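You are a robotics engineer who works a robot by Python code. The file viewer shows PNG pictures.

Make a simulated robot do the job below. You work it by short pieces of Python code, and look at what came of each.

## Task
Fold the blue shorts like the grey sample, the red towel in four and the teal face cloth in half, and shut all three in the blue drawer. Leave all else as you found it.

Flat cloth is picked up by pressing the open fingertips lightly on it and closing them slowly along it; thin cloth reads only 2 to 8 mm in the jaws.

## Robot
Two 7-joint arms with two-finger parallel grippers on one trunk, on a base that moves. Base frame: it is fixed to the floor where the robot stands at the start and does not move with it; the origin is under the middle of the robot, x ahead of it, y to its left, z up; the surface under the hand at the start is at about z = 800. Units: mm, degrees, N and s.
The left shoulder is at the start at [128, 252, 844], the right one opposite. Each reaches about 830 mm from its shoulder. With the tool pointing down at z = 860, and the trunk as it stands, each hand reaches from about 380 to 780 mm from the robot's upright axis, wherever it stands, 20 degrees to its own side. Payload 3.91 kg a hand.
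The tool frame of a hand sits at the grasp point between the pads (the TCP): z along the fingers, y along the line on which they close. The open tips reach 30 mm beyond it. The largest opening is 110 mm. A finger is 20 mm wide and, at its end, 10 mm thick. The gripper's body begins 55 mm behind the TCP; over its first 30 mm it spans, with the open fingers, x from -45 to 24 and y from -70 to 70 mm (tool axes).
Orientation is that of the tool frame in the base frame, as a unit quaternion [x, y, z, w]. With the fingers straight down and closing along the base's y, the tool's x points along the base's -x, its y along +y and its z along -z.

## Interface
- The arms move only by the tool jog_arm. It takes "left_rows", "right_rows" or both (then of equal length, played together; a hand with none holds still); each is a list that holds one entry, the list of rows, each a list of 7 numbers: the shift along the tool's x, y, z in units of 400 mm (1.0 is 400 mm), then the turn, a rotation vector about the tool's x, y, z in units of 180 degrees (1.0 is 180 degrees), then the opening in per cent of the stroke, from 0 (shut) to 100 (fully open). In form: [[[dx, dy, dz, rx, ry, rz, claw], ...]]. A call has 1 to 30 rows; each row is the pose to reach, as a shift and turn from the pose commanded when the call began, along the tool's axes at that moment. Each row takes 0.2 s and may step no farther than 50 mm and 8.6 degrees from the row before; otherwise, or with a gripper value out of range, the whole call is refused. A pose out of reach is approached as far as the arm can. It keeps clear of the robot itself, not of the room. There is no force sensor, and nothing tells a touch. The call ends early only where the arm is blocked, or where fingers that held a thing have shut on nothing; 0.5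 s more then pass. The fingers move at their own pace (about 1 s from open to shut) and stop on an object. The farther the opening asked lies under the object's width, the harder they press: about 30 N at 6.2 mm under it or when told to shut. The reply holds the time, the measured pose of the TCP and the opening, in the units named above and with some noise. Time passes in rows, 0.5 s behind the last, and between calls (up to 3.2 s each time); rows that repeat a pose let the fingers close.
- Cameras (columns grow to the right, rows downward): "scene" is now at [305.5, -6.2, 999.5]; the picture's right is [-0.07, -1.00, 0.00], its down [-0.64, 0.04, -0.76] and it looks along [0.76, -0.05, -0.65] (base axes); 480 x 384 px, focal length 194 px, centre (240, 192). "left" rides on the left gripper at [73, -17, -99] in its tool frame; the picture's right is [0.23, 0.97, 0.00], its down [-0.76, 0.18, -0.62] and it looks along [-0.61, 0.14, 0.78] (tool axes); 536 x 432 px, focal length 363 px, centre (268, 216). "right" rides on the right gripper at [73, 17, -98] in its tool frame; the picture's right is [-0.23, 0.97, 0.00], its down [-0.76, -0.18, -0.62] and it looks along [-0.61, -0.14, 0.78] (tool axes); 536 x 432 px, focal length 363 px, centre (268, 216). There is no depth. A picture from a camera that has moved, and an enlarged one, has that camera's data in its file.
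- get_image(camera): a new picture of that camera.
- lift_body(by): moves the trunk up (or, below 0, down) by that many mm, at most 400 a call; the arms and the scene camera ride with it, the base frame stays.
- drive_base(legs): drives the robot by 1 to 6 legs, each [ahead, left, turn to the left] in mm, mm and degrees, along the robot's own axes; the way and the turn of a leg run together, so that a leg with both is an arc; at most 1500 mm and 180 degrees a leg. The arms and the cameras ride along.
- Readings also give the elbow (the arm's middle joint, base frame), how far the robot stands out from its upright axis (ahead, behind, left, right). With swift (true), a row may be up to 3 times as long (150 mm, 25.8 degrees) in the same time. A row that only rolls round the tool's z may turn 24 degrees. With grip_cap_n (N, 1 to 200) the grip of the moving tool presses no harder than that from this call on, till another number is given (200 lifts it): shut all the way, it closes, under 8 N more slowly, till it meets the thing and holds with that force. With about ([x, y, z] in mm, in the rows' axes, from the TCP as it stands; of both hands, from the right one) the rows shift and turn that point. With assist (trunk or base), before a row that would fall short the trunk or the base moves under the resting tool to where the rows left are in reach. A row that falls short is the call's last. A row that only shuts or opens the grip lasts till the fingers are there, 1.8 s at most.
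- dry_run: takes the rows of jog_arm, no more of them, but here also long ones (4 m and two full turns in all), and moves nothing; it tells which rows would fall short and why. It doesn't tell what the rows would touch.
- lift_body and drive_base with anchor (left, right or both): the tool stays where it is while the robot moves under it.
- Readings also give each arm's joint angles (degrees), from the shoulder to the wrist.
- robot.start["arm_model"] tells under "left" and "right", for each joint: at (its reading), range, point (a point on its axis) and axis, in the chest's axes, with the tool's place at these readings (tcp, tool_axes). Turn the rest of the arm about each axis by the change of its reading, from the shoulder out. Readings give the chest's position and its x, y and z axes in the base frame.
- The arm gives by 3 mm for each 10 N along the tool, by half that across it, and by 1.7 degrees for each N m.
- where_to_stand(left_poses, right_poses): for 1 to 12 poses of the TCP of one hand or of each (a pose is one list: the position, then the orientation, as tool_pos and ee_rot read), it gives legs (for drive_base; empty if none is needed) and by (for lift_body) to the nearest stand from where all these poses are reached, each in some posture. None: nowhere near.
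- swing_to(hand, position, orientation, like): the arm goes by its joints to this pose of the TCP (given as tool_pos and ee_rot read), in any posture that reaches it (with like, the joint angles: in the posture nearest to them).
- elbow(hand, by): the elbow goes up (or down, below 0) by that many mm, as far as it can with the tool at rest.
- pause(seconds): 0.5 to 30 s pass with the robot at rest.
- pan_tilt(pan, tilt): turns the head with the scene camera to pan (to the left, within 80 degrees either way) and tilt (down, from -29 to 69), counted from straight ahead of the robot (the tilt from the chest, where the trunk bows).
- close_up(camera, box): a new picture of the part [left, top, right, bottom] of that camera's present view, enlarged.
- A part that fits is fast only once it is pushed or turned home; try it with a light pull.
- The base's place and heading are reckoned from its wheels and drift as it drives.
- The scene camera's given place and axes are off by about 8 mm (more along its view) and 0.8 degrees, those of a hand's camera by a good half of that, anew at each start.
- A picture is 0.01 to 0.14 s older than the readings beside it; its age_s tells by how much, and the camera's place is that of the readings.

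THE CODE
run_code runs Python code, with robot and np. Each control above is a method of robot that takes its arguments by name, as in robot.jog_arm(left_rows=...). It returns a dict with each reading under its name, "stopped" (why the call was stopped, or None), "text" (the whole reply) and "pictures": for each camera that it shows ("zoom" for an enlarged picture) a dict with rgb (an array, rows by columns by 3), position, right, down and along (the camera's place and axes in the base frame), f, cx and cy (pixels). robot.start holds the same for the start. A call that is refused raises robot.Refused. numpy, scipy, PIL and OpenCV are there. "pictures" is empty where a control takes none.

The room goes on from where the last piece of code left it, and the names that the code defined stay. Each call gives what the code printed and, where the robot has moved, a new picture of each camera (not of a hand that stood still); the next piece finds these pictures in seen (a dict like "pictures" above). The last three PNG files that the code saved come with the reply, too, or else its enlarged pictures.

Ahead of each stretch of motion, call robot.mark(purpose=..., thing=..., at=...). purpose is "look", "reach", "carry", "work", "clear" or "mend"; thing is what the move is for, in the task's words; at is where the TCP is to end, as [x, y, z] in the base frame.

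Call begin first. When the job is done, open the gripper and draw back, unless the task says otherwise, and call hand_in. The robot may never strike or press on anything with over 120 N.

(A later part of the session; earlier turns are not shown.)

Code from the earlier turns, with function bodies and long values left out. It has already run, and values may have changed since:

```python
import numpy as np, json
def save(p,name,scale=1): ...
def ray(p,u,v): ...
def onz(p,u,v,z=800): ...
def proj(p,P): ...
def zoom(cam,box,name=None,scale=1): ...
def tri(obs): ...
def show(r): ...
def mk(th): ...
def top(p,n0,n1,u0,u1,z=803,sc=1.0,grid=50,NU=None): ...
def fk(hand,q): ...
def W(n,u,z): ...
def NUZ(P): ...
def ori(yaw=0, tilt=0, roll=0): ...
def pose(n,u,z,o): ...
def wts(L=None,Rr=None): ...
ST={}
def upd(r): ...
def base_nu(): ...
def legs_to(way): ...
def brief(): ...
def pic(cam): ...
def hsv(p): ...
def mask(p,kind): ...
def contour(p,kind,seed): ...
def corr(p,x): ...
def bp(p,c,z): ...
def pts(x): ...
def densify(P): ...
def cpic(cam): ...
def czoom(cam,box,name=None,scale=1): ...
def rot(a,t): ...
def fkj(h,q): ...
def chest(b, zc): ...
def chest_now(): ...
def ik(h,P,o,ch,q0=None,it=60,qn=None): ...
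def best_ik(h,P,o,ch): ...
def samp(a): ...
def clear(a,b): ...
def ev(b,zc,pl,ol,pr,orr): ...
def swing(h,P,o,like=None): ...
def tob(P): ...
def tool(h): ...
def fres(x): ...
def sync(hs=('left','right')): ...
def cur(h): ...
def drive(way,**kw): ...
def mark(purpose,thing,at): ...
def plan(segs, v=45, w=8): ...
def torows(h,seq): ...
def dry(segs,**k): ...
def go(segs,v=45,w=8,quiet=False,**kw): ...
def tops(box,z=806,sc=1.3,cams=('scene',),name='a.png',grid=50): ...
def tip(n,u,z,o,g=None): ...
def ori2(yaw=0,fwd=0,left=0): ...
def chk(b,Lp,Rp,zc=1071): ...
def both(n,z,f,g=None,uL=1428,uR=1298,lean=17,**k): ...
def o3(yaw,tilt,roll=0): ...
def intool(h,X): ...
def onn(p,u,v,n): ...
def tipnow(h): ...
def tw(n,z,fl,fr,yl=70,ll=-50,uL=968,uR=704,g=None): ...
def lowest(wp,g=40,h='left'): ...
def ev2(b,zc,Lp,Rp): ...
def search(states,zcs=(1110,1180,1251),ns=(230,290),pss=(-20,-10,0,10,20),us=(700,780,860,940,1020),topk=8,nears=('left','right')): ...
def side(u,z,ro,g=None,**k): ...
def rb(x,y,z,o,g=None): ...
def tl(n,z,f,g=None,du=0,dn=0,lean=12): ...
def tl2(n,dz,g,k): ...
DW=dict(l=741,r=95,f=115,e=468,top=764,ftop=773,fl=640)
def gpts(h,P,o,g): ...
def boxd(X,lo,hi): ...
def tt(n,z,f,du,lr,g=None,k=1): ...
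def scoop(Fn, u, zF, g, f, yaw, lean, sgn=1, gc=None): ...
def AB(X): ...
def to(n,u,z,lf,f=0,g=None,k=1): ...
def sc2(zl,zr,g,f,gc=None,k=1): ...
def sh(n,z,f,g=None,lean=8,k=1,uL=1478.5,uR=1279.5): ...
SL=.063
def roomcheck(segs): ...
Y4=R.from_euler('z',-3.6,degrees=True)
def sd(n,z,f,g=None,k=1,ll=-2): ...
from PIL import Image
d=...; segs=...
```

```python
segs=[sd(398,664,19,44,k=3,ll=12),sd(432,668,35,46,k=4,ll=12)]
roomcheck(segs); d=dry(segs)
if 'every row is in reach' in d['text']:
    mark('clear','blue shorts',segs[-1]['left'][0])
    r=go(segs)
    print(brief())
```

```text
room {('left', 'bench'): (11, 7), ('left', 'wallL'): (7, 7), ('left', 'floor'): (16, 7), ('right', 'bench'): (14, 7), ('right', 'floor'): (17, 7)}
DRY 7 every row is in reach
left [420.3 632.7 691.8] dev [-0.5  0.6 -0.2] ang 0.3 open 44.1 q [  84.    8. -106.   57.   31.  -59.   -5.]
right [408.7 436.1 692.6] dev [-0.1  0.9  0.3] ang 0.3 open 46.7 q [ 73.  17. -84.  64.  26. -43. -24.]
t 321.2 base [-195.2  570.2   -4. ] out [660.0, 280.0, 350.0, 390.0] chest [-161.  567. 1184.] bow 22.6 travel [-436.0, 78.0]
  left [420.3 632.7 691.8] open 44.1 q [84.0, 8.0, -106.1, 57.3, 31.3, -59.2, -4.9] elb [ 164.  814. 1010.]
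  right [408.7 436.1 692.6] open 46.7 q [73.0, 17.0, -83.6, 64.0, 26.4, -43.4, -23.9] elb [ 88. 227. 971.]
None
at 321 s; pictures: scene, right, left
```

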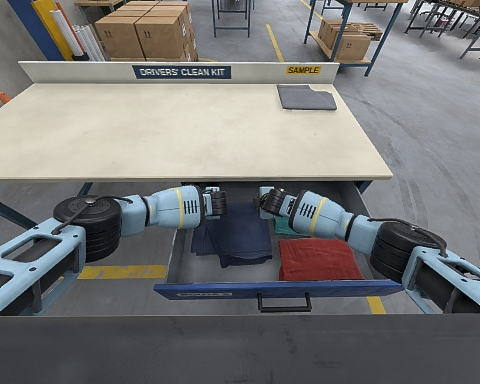

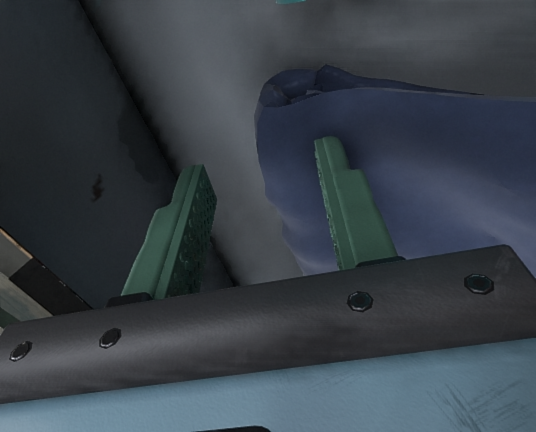

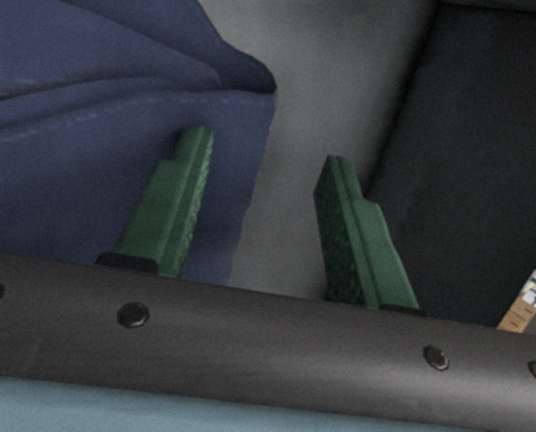

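```python
p=czoom('scene',[235,275,335,325],'z_handle.png',scale=1)
print(p['rgb'].shape, p['position'], NUZ(p['position']))
out=[sd(400,718,35,46,k=2,ll=12),sd(350,800,28,46,k=3,ll=8)]
roomcheck(out); d=dry(out)
for yaw,fw in ((0,0),(0,15),(0,30),(90,20),(90,40),(45,15)):
    o=Y4*ori2(yaw,fw,0)
    segs=out+[dict(left=rb(400,330,880,ori2(-45,20,0),40),right=tip(120,420,830,o,0)),dict(right=tip(5,420,800,o)),dict(right=tip(10,420,690,o))]
    print(yaw,fw); d=dry(segs)
```

```text
(384, 480, 3) [ 332.3534781   442.39109326 1332.92081398] [ -20.11857253  552.95927232 1332.92081398]
room {('left', 'bench'): (27, 1), ('left', 'wallL'): (16, 1), ('left', 'floor'): (41, 1), ('right', 'bench'): (30, 1), ('right', 'floor'): (42, 1)}
DRY 5 every row is in reach
0 0
DRY 23 right hand would fall short: row 20 (row 20: joint 4 at its end (1 is at the shoulder); short by 9.0 mm and 0.0 degrees; another posture of the arm reaches the last pose; with assist the robot looks for a place from which the rows are in reach)
0 15
DRY 23 right hand would fall short: row 19, 20, 21 (row 19: joint 4 at its end (1 is at the shoulder); short by 34.0 mm and 0.0 degrees; another posture of the arm reaches the last pose; with assist the robot looks for a place from which the rows are in reach)
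0 30
DRY 23 right hand would fall short: row 18, 19, 20, 21 (row 18: joint 4 at its end (1 is at the shoulder); short by 37.0 mm and 0.0 degrees; another posture of the arm reaches the last pose; with assist the robot looks for a place from which the rows are in reach)
90 20
DRY 18 right hand would fall short: row 13, 14, 15, 16 (row 13: joint 4 at its end (1 is at the shoulder); short by 11.0 mm and 0.0 degrees; another posture of the arm reaches the last pose; with assist the robot looks for a place from which the rows are in reach)
90 40
DRY 18 right hand would fall short: row 12, 13, 14, 15, 16, 17 (row 12: joint 4 at its end (1 is at the shoulder); short by 5.0 mm and 0.0 degrees; another posture of the arm reaches the last pose; with assist the robot looks for a place from which the rows are in reach)
45 15
DRY 18 right hand would fall short: row 14, 15, 16 (row 14: joint 4 at its end (1 is at the shoulder); short by 34.0 mm and 0.0 degrees; another posture of the arm reaches the last pose; with assist the robot looks for a place from which the rows are in reach)
at 321 s; pictures: scene, z_handle.png
```

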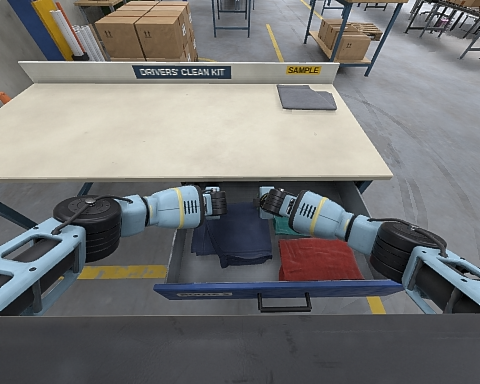

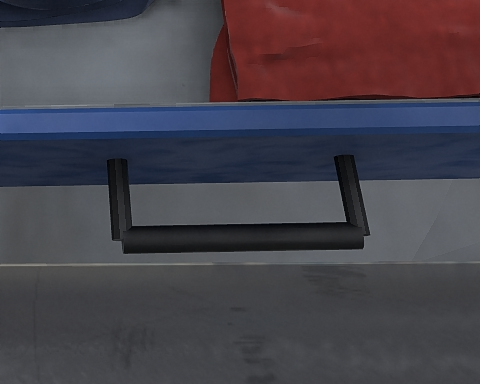

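```python
a=onz(p,122,240,699);b=onz(p,364,236,699)
print('bar',NUZ(a).round(1),NUZ(b).round(1),NUZ((a+b)/2).round(1))
print('post feet',NUZ(onz(p,117,161,699)).round(1),NUZ(onz(p,344,157,699)).round(1))
oRh=Y4*ori2(90,35,0)
out=[sd(400,718,35,46,k=2,ll=12),sd(360,800,30,46,k=2,ll=8),
     dict(left=rb(470,260,860,ori2(-80,25,0),46),right=rb(450,-260,860,ori2(90,30,0),36),n=4)]
roomcheck(out); d=dry(out)
if 'every row is in reach' in d['text']:
    mark('clear','blue shorts',out[-1]['left'][0])
    r=go(out)
    print(brief())
    q=czoom('scene',[150,160,410,320],'z_drawer.png',scale=2.4)
    tops((40,520,40,780),z=640,sc=1.4,name='t_drawer.png')
```

```text
bar [ 42.4 487.7 699. ] [ 33.9 345.8 699. ] [ 38.1 416.7 699. ]
post feet [ 83.8 485.  699. ] [ 75.8 345.7 699. ]
room {('left', 'bench'): (27, 1), ('left', 'wallL'): (16, 1), ('left', 'floor'): (41, 1), ('right', 'bench'): (30, 1), ('right', 'floor'): (42, 1)}
DRY 10 every row is in reach
left [279.2 797.8 886.7] dev [ 0.1  0.2 -0.5] ang 0.3 open 44.1 q [ 99.  61. -98. 126.  48. -70.  -6.]
right [220.9 281.  885.8] dev [ 0.3  0.5 -0.2] ang 0.3 open 37.6 q [ 80.  63. -79. 133.  38. -76. -16.]
t 323.8 base [-195.2  570.1   -4. ] out [500.0, 280.0, 590.0, 600.0] chest [-160.  566. 1184.] bow 22.7 travel [-436.0, 78.0]
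  left [279.2 797.8 886.7] open 44.1 q [99.3, 60.7, -97.6, 126.2, 48.5, -70.1, -5.9] elb [  77. 1079. 1129.]
  right [220.9 281.  885.8] open 37.6 q [79.6, 62.9, -79.4, 132.6, 37.6, -76.1, -16.5] elb [ -28.   21. 1084.]
None
at 324 s; pictures: scene, right, left, z_drawer.png, t_drawer.png
```

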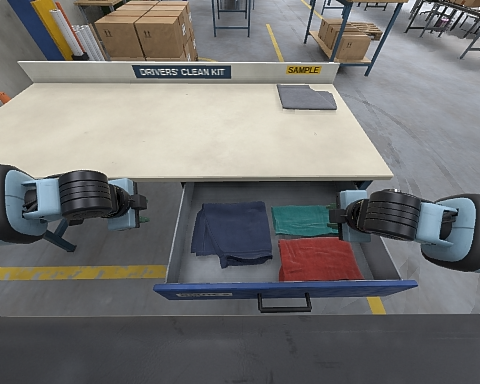

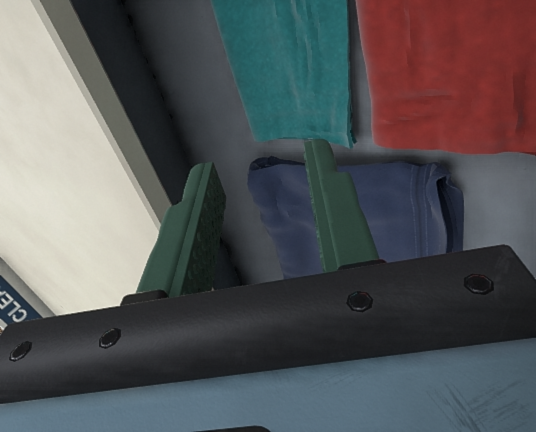

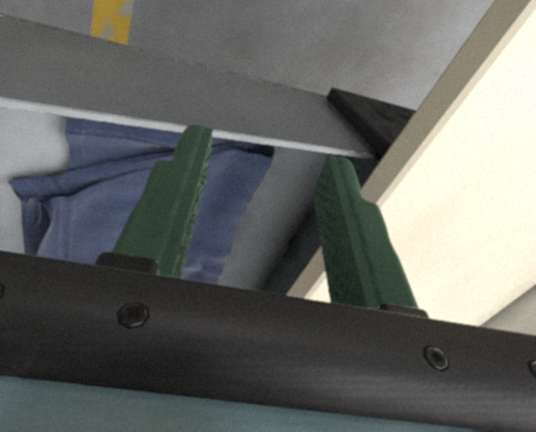

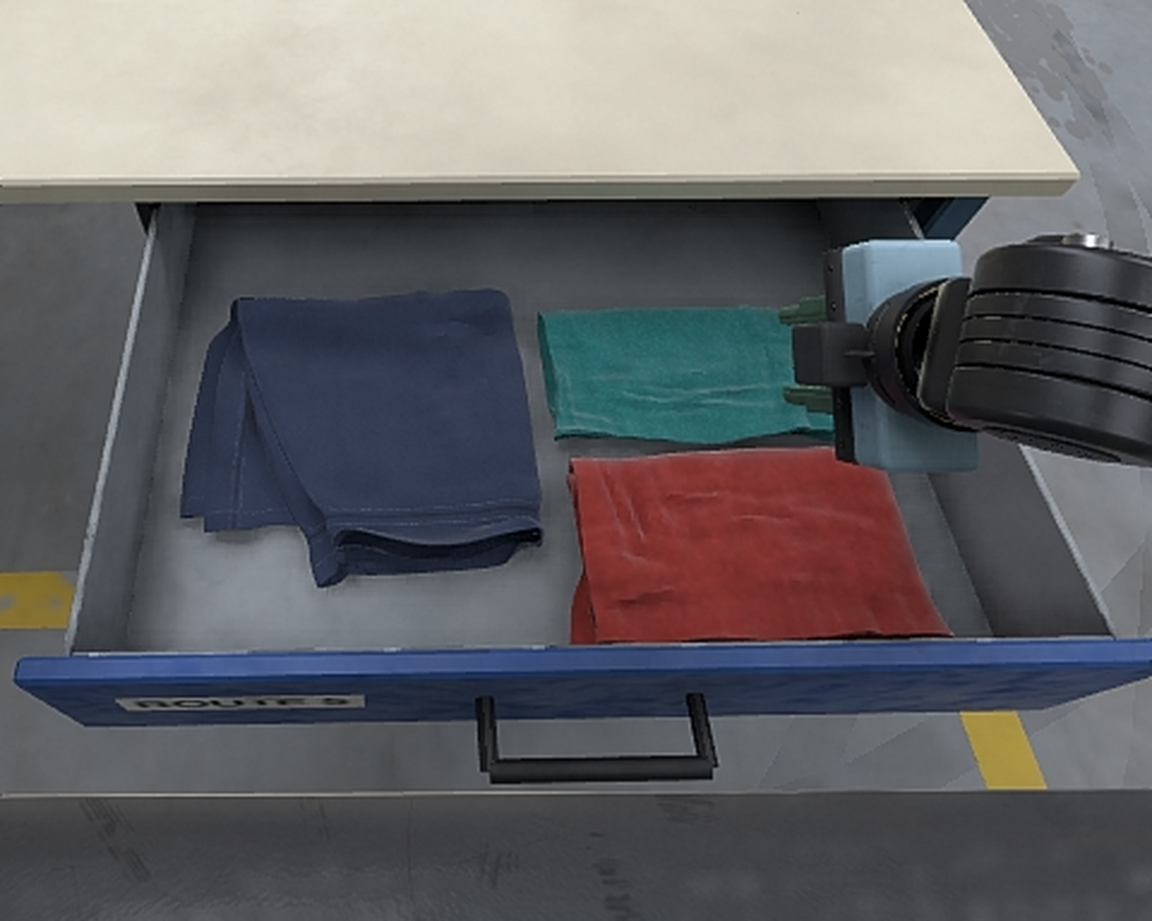

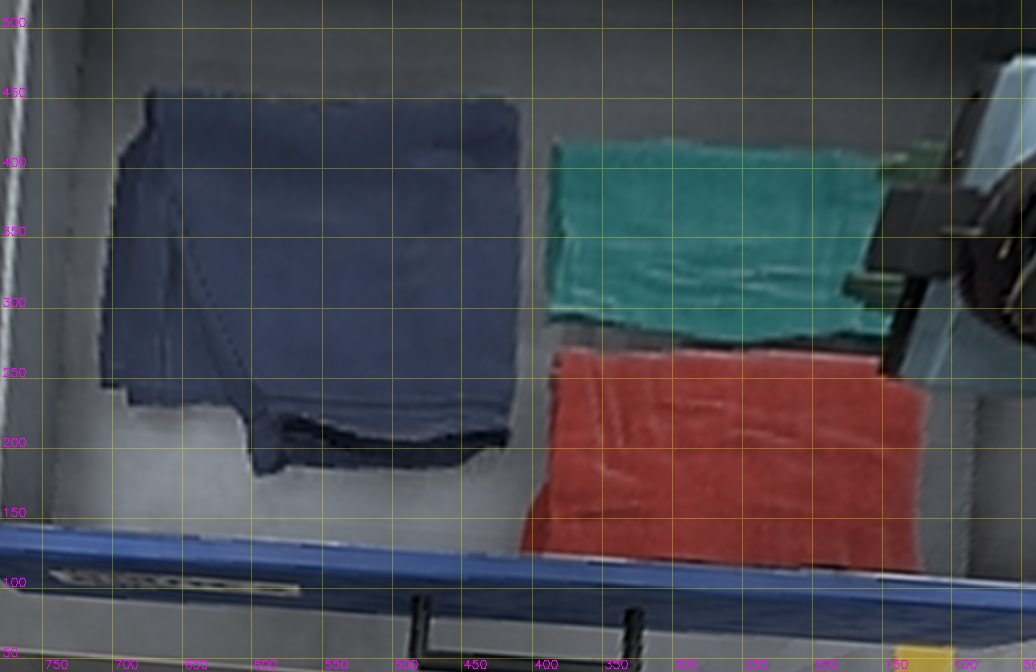

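```python
q1=czoom('scene',[268,70,348,122],'z_sample.png',scale=2)
q2=czoom('scene',[180,190,290,278],'z_shorts.png',scale=2)
q3=czoom('right',[220,0,536,280],'z_right.png',scale=2)
```

```text
at 324 s; pictures: z_sample.png, z_shorts.png, z_right.png
```

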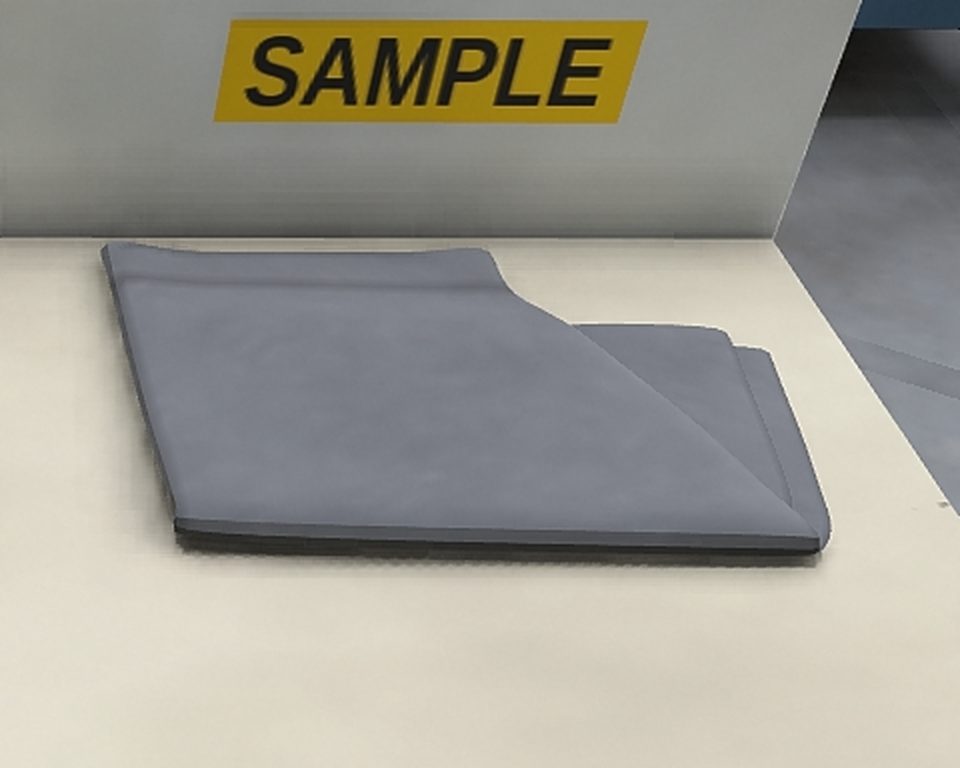

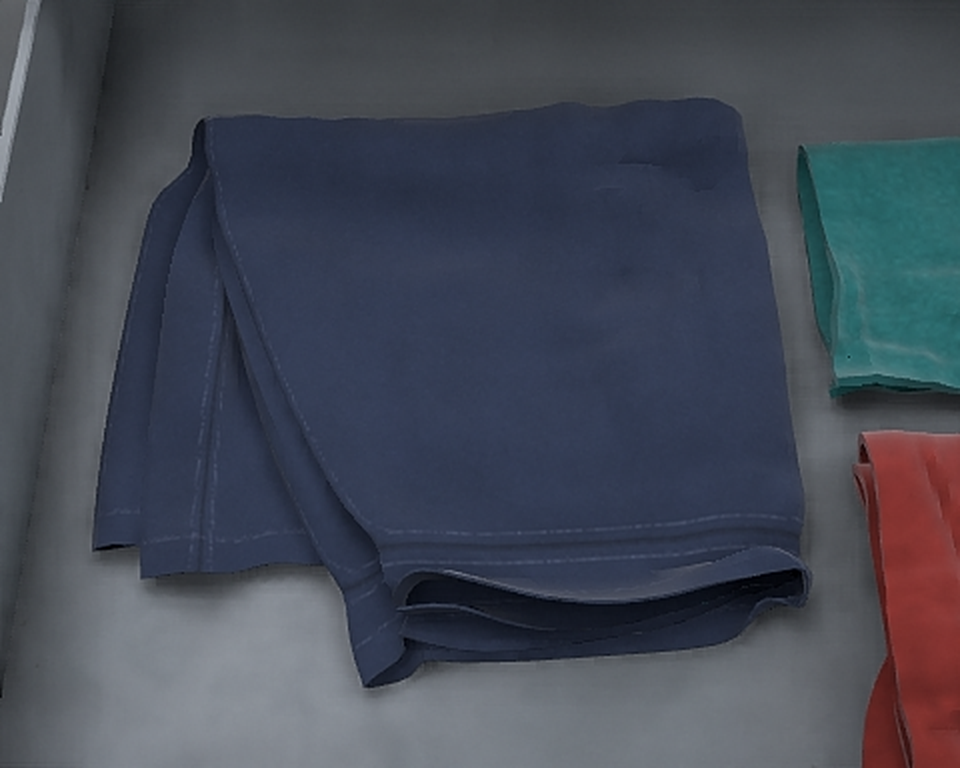

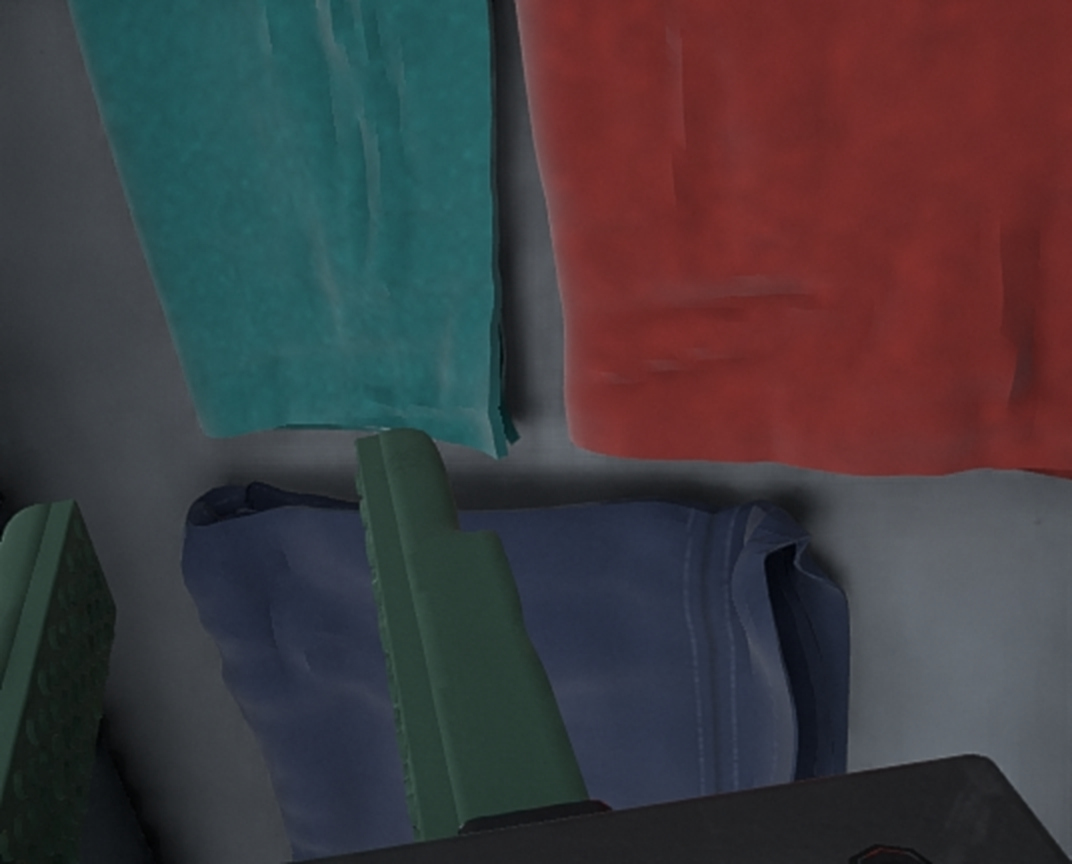

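```python
for a,b in (((775,549),(764,553)),((809,600),(808,541)),((735,106),(190,520))):
    X=tri([(q2,a[0]/2,a[1]/2),(q3,b[0]/2,b[1]/2)])
    print(X, NUZ(X[0]) if isinstance(X,tuple) else NUZ(X))
# emulate a step back by shifting targets forward
bar=np.array([38.1,416.7,699.]); dirn=np.array([1,-SL,0])/np.hypot(1,SL)
def hpose(s,fw,g,back=0,off=11,yaw=90):
    o=Y4*ori2(yaw,fw,0); dH=o.apply([0,0,1])
    P=W(*(bar+dirn*(s+back)))-off*dH
    return (tuple(NUZ(P)),o,g)
for back in (70,100,130):
  for f0,f1 in ((35,55),(45,55),(55,55)):
    segs=[dict(right=hpose(0,f0,36,back,off=70)),dict(right=hpose(0,f0,36,back)),dict(right=hpose(375,f1,0,back))]
    print(back,f0,f1,end=' '); d=dry(segs)
```

```text
(array([435.22755103, 197.75458295, 647.57019038]), [array([2.1, 7.5]), array([-10.2,   2.6])]) [213.78434213 427.58174811 647.57019038]
(array([415.72453215, 201.88436311, 650.85132224]), [array([0.5, 1.7]), array([-2.5,  0.6])]) [196.0286949  418.51754261 650.85132224]
(array([594.14682173,  52.74890912, 656.51862405]), [array([-0.6,  4. ]), array([-4.7,  0.6])]) [428.5428389  414.90231189 656.51862405]
70 35 55 DRY 17 every row is in reach
70 45 55 DRY 17 every row is in reach
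70 55 55 DRY 17 every row is in reach
100 35 55 DRY 16 every row is in reach
100 45 55 DRY 17 every row is in reach
100 55 55 DRY 17 every row is in reach
130 35 55 DRY 16 right hand would fall short: row 16 (row 16: the arm is stretched; short by 12.0 mm and 1.0 degrees; the last pose is in reach with the trunk moved by -100.0 mm; with assist the robot looks for a place from which the rows are in reach)
130 45 55 DRY 16 right hand would fall short: row 16 (row 16: the arm is stretched; short by 12.0 mm and 0.0 degrees; the last pose is in reach with the trunk moved by -100.0 mm; with assist the robot looks for a place from which the rows are in reach)
130 55 55 DRY 17 right hand would fall short: row 17 (row 17: the arm is stretched; short by 12.0 mm and 0.0 degrees; the last pose is in reach with the trunk moved by -100.0 mm; with assist the robot looks for a place from which the rows are in reach)
at 324 s; pictures: scene
```

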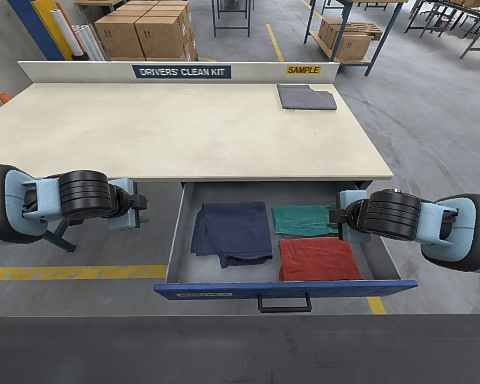

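```python
print('start base',NUZ(np.zeros(3)).round())
def approach(back):
    sh=dirn*back
    o1=Y4*ori2(90,38,0)
    return [dict(right=(tuple(np.array([25,395,835])+sh),o1,34)),dict(right=hpose(0,50,34,back,off=62),n=3)]
segs=approach(90)+[dict(right=hpose(0,50,34,90)),dict(right=hpose(380,55,0,90))]
d=dry(segs)
if 'every row is in reach' in d['text']:
    mark('reach','blue drawer',hpose(0,50,34)[0])
    b=base_nu(); r=drive([(b[0]-90,b[1]+6,b[2])])
    print(r['stopped']); brief()
    p=czoom('scene',[225,245,325,300],'z_handle.png',scale=2)
```

```text
start base [0. 0. 0.]
DRY 18 every row is in reach
None
t 325.2 base [-284.7  575.3   -4. ] out [500.0, 280.0, 590.0, 600.0] chest [-249.  572. 1184.] bow 22.6 travel [-436.0, 78.0]
  left [191.6 803.1 887.7] open 44.1 q [99.3, 60.6, -97.6, 126.2, 48.5, -70.3, -5.5] elb [  -9. 1084. 1129.]
  right [132.6 286.4 886.4] open 37.6 q [79.6, 62.8, -79.4, 132.6, 37.7, -76.1, -16.5] elb [-114.   27. 1084.]
at 325 s; pictures: scene, right, left, z_handle.png
```

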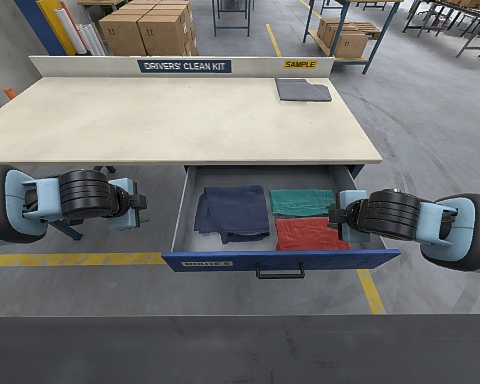

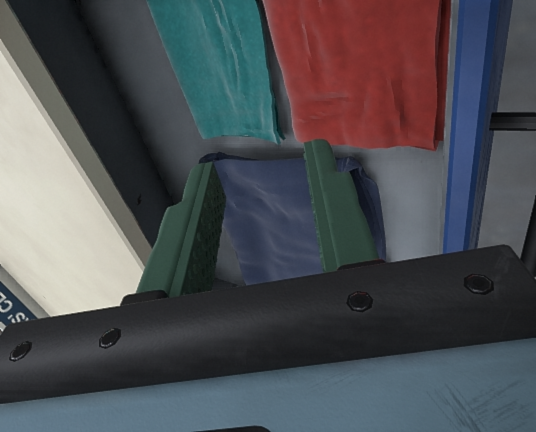

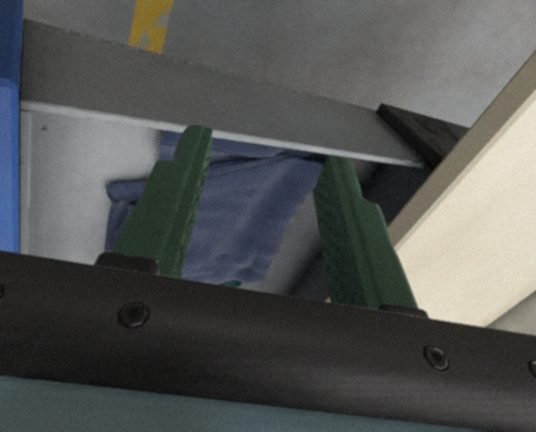

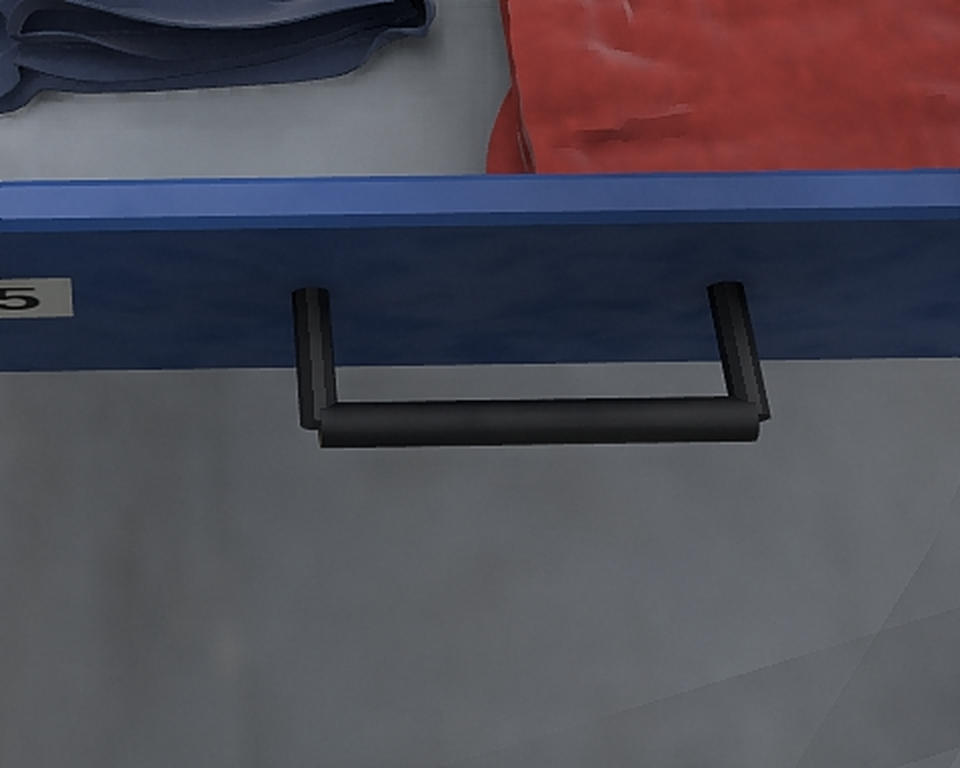

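```python
a=NUZ(onz(p,320/2,427/2,699));b=NUZ(onz(p,758/2,420/2,699));print('bar',a.round(1),b.round(1),((a+b)/2).round(1))
s=czoom('scene',[150,150,410,290],'z_dr.png',scale=2.5)
bar=(a+b)/2
segs=approach(0)
roomcheck(segs+[dict(right=hpose(0,50,34))]); d=dry(segs+[dict(right=hpose(0,50,34)),dict(right=hpose(380,55,0))])
if 'every row is in reach' in d['text']:
    mark('reach','blue drawer',hpose(0,50,34)[0])
    r=go(segs)
    q=cpic('right'); save(q,'r_handle.png',2)
    for nm,X in (('barL',a),('barR',b),('bar',bar)): print(nm,np.round(proj(q,W(*X))*2))
```

```text
bar [ 42.5 487.1 699. ] [ 34.1 346.2 699. ] [ 38.3 416.7 699. ]
room {('right', 'front'): (9, 9)}
DRY 18 every row is in reach
right [ -8.1 419.7 738.7] dev [ 1.   0.  -0.2] ang 0.3 open 34.6 q [  52.   38. -105.  126.  -30.  -92.   12.]
barL [583. 484.]
barR [444. -52.]
bar [530. 279.]
at 328 s; pictures: scene, right, z_dr.png, r_handle.png
```

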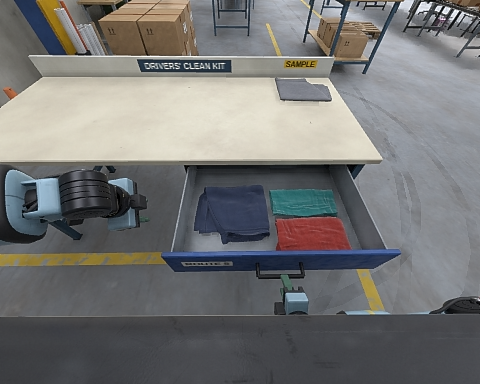

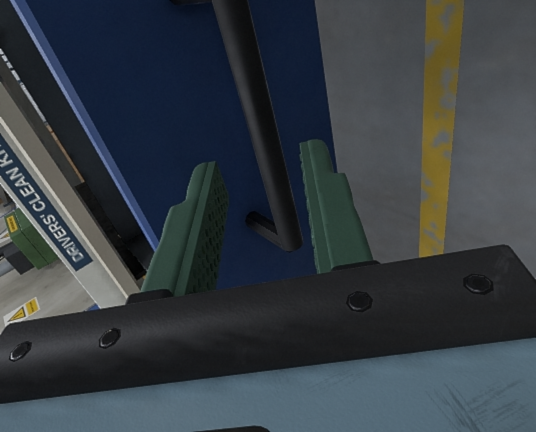

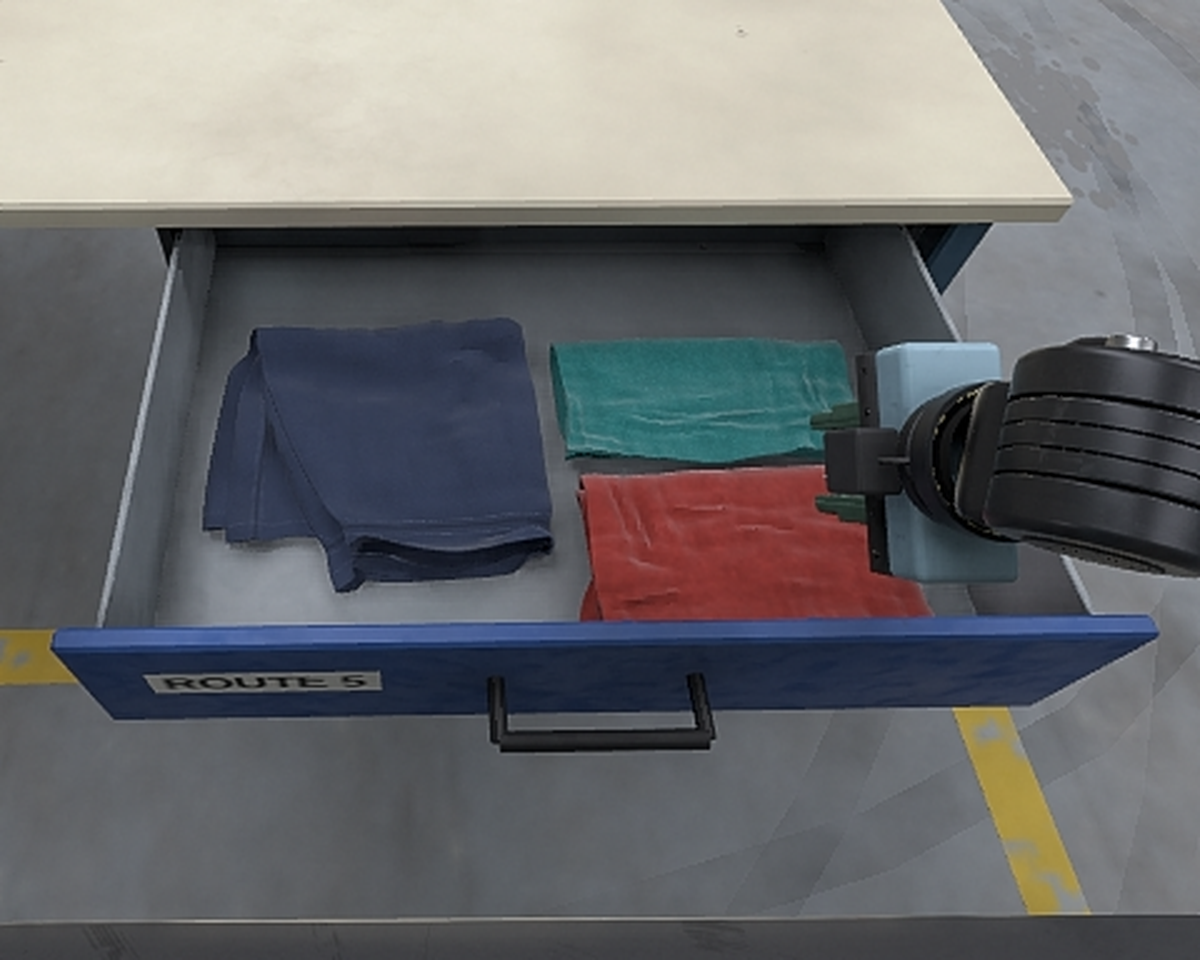

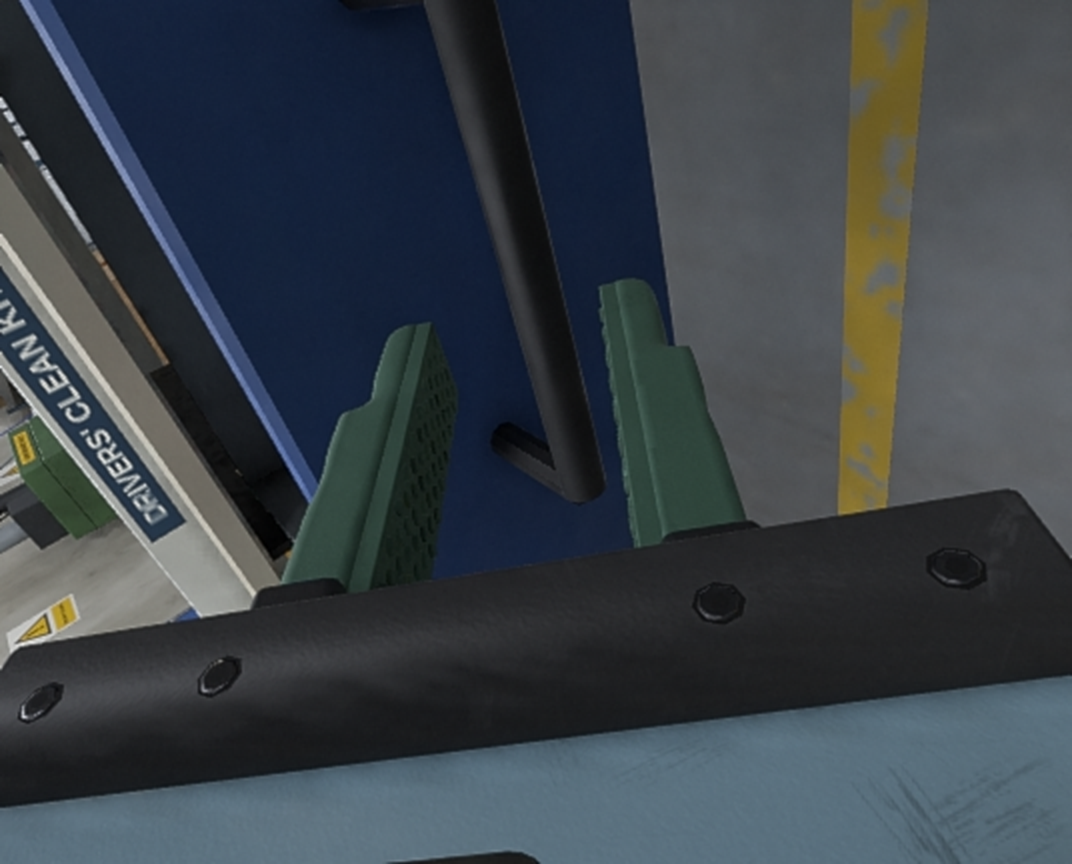

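```python
k=2.5
e1=NUZ(onz(s,10/k,206/k,800));e2=NUZ(onz(s,1068/k,199/k,800));print('bench edge',e1.round(),e2.round(),'slope',(e1[0]-e2[0])/(e1[1]-e2[1]))
w1=NUZ(onz(s,101/k,620/k,764));w2=NUZ(onz(s,180/k,232/k,764));print('wall L',w1.round(),w2.round(),(w2[1]-w1[1])/(w2[0]-w1[0]))
w3=NUZ(onz(s,1090/k,612/k,764));w4=NUZ(onz(s,905/k,228/k,764));print('wall R',w3.round(),w4.round(),(w4[1]-w3[1])/(w4[0]-w3[0]))
f1=NUZ(onz(s,52/k,645/k,773));f2=NUZ(onz(s,1158/k,630/k,773));print('front',f1.round(),f2.round(),(f1[0]-f2[0])/(f1[1]-f2[1]))
mark('reach','blue drawer',hpose(0,50,34)[0])
r=go([dict(right=hpose(0,50,34),n=3),dict(right=hpose(0,50,0),n=1,snap=True)])
if 9<ST['right_opening']<18 and not r.get('stopped'):
    mark('work','blue drawer',hpose(375,50,0)[0])
    ss=[6,20,44,74,108,144,180,216,250,281,308,330,345,353]
    r=go([dict(right=hpose(v,50,0)) for v in ss])
    s2=czoom('scene',[150,140,410,280],'z_dr.png',scale=2.5)
```

```text
bench edge [477. 857. 800.] [422. -50. 800.] slope 0.0610088707545585
wall L [121. 743. 764.] [473. 721. 764.] -0.06158436023630467
wall R [ 79.  98. 764.] [432.  75. 764.] -0.06453254240817043
front [103. 768. 773.] [ 61.  68. 773.] 0.060249619790594525
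right [ 30.2 417.2 704.8] dev [ 0.3 -0.  -1.3] ang 0.5 open 13.7 q [  55.   37. -104.  117.  -26.  -85.   14.]
right [381.7 396.9 702.8] dev [-0.4  1.8 -3.3] ang 0.8 open 13.7 q [ 77.  13. -92.  51.   8. -37.  -5.]
at 333 s; pictures: scene, right, z_dr.png
```

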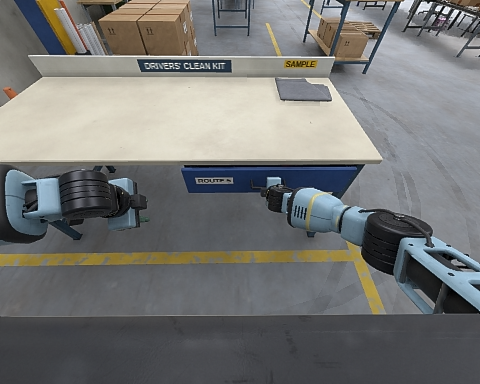

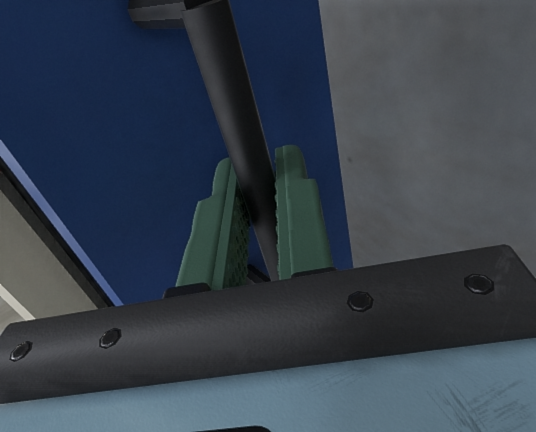

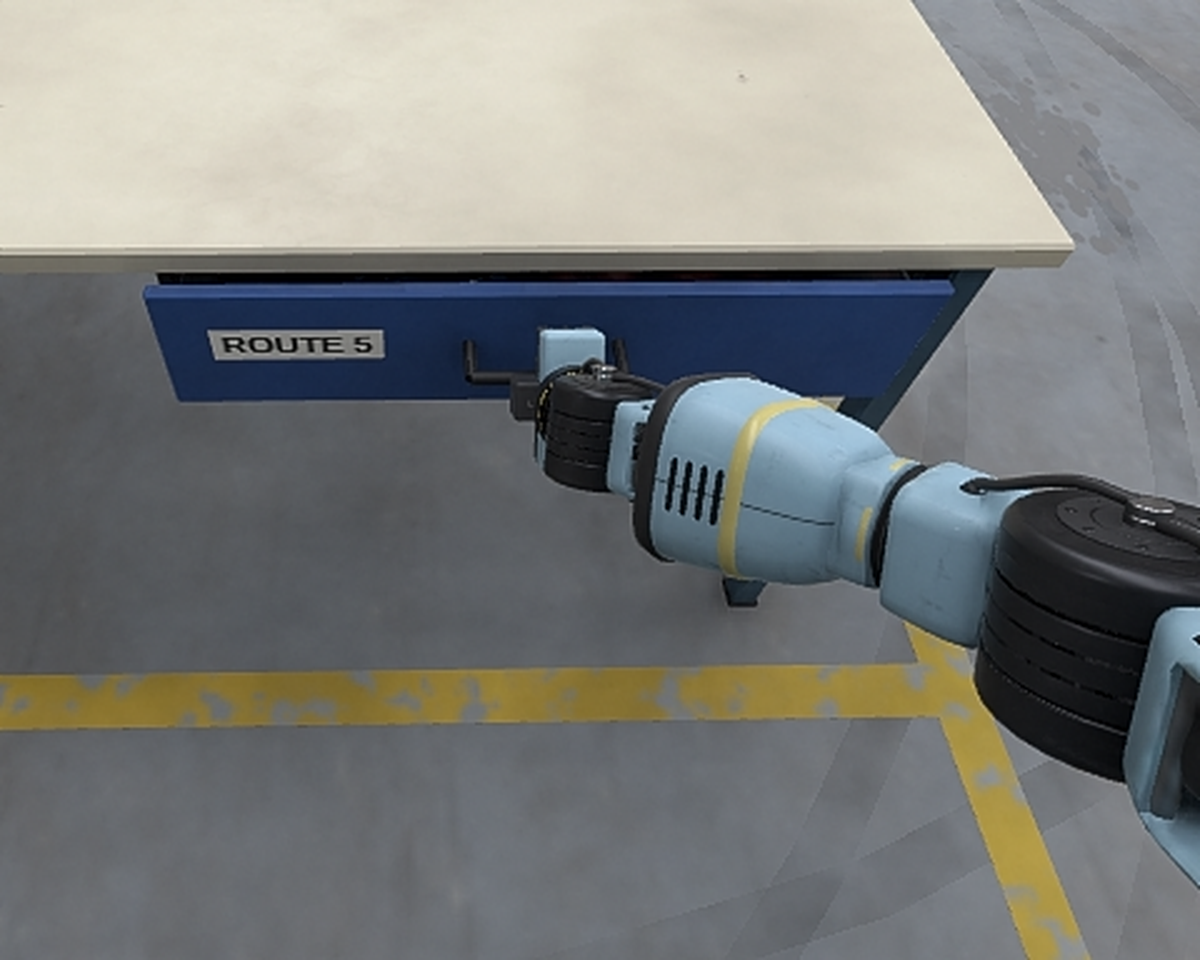

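```python
f1=NUZ(onz(s2,144/k,298/k,773));f2=NUZ(onz(s2,953/k,293/k,773));print('front',f1.round(),f2.round())
bar[2]=697
r=go([dict(right=hpose(v,50,0)) for v in (360,367,373,377,380)])
print(r['text'])
s2=czoom('scene',[150,140,410,280],'z_dr.png',scale=2.5)
s3=czoom('scene',[170,150,230,198],'z_corner.png',scale=2)
```

```text
front [441. 747. 773.] [398.  52. 773.]
right [404.1 395.6 702.5] dev [-5.   2.2 -1.6] ang 0.7 open 13.7 q [ 78.   8. -92.  39.  12. -31.  -9.]
t: 333.9
left_tool_pos: [653.3, 504.1, 887.6]
left_ee_rot: [0.857, 0.467, 0.069, 0.207]
left_opening: 44.1
left_joint angles: [99.2, 60.6, -97.6, 126.1, 48.4, -70.3, -5.5]
left_elbow: [674.0, 848.0, 1129.1]
right_tool_pos: [563.0, 53.1, 702.5]
right_ee_rot: [-0.367, 0.831, -0.382, 0.171]
right_opening: 13.7
right_joint angles: [78.2, 7.5, -91.7, 38.7, 11.5, -30.8, -8.6]
right_elbow: [199.9, 206.0, 987.2]
right joints allow a turn about the tool's z of: [250.0, -200.0]
trunk travel left (down, up): [-436.0, 78.0]
robot x, y, heading: [140.4, 626.6, -43.0]
stands out: [740.0, 280.0, 590.0, 330.0]
chest position: [166.1, 601.6, 1184.1]
chest axes: [[0.6749, -0.6304, -0.3835], [0.6826, 0.7308, -0.0001], [0.2804, -0.2617, 0.9235]]
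head pan, tilt: [0.0, 51.9]
at 334 s; pictures: scene, right, z_dr.png, z_corner.png
```

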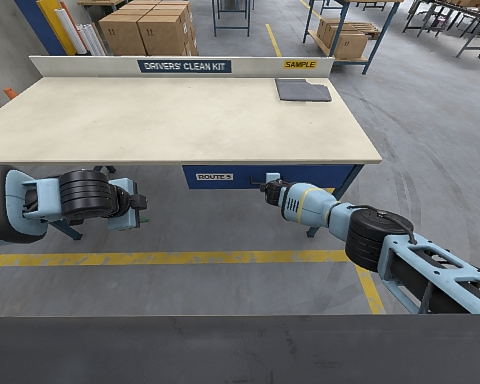

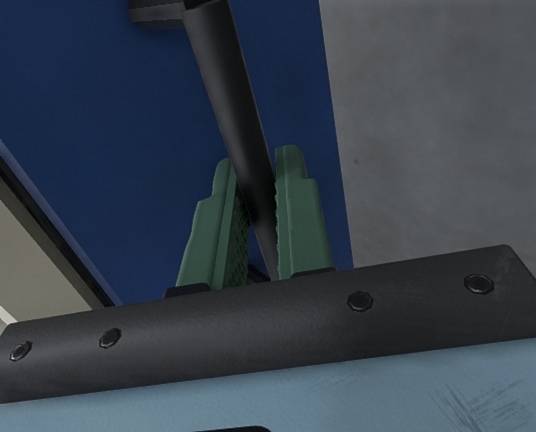

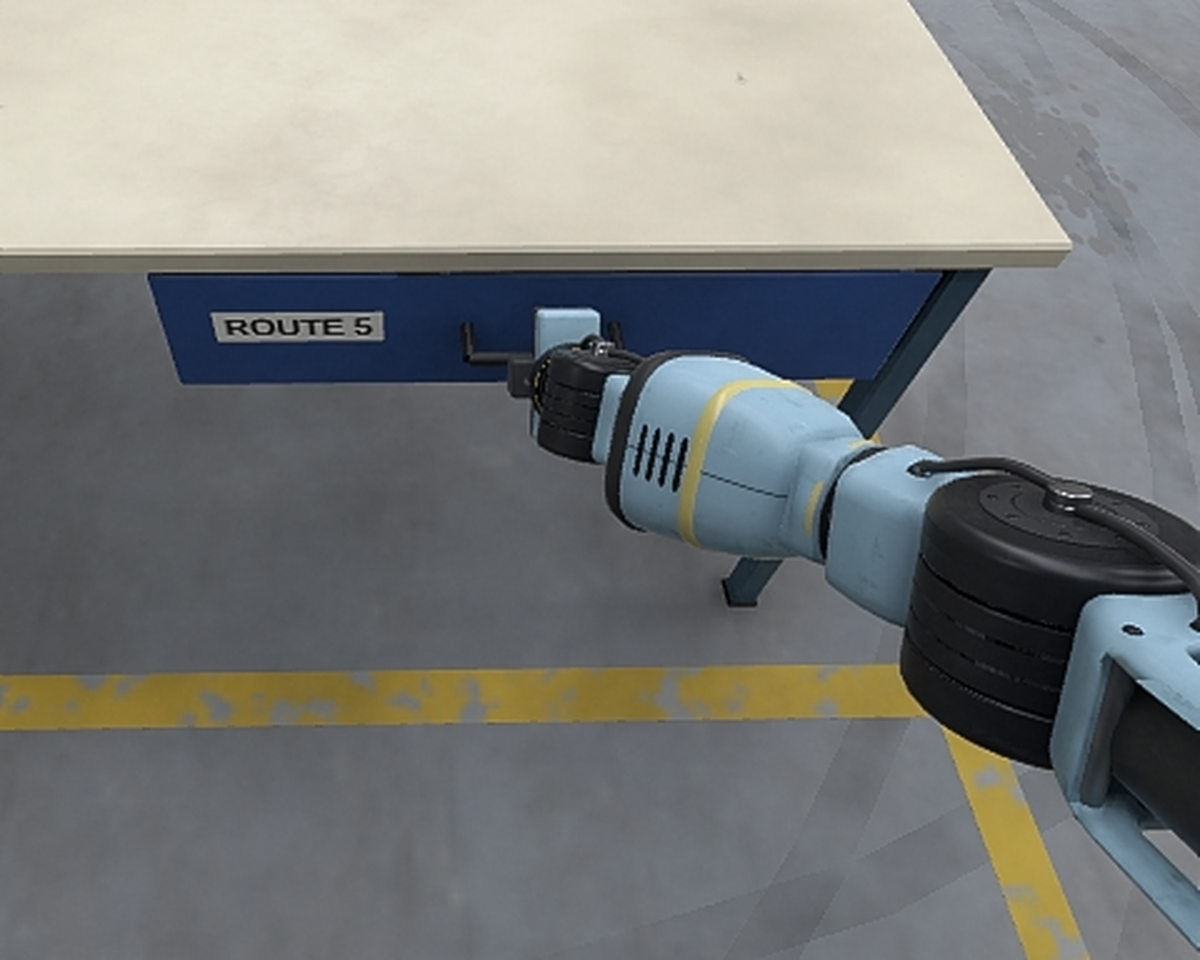

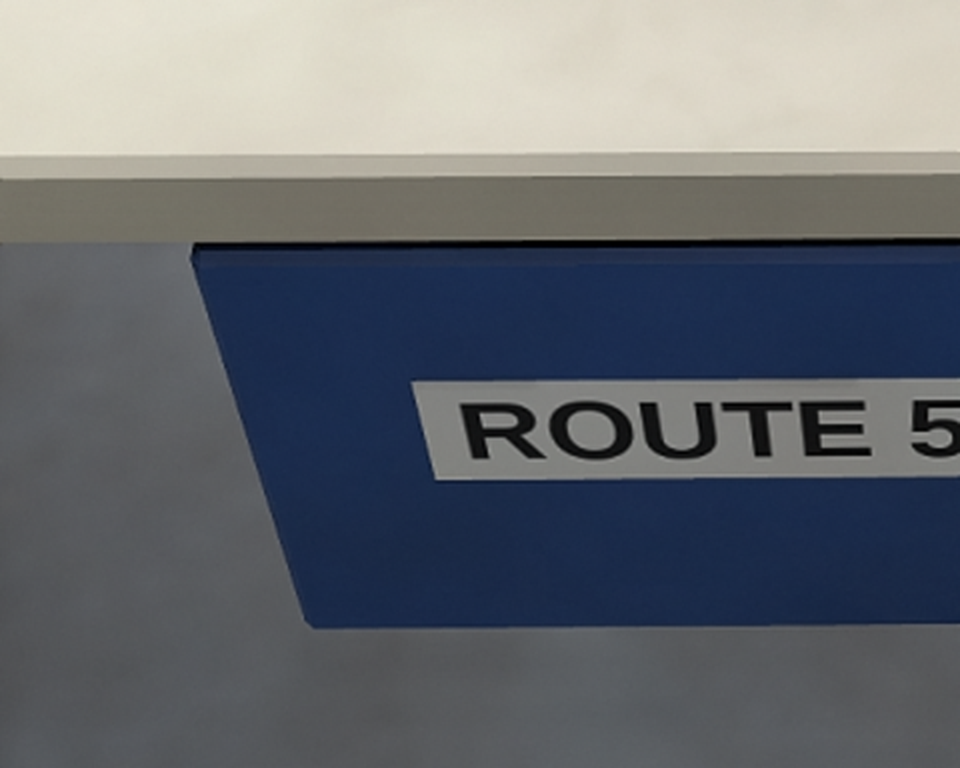

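```python
bar[2]=697.5
segs=[dict(right=hpose(376,50,32),n=1,snap=True),dict(right=hpose(376,50,32),n=1),dict(right=hpose(374,50,36,off=70),n=2),
      dict(left=(None,None,80),right=rb(470,-260,860,ori2(90,35,0),80),v=42)]
d=dry(segs)
if 'every row is in reach' in d['text']:
    mark('clear','blue drawer',segs[-1]['right'][0])
    r=go(segs)
    brief()
    s2=czoom('scene',[150,140,410,280],'z_dr.png',scale=2.5)
    s3=czoom('scene',[170,150,230,198],'z_corner.png',scale=2)
    s4=cpic('scene'); save(s4,'final.png',2)
```

```text
DRY 11 every row is in reach
left [192.2 803.3 887.1] dev [ 0.6  0.2 -0.6] ang 0.3 open 79.8 q [ 99.  61. -98. 126.  48. -70.  -6.]
right [149.8 284.4 884.5] dev [ 1.4  0.1 -0.1] ang 0.3 open 79.4 q [ 89.  63. -92. 131.  32. -71. -10.]
t 336.6 base [-284.9  575.3   -4. ] out [520.0, 280.0, 600.0, 600.0] chest [-248.  572. 1184.] bow 22.6 travel [-436.0, 78.0]
  left [192.2 803.3 887.1] open 79.8 q [99.1, 60.7, -97.5, 126.1, 48.5, -70.0, -5.6] elb [ -10. 1084. 1129.]
  right [149.8 284.4 884.5] open 79.4 q [88.9, 62.8, -91.8, 131.2, 31.9, -70.8, -10.4] elb [-104.   27. 1104.]
at 337 s; pictures: scene, right, left, z_dr.png, z_corner.png, final.png
```

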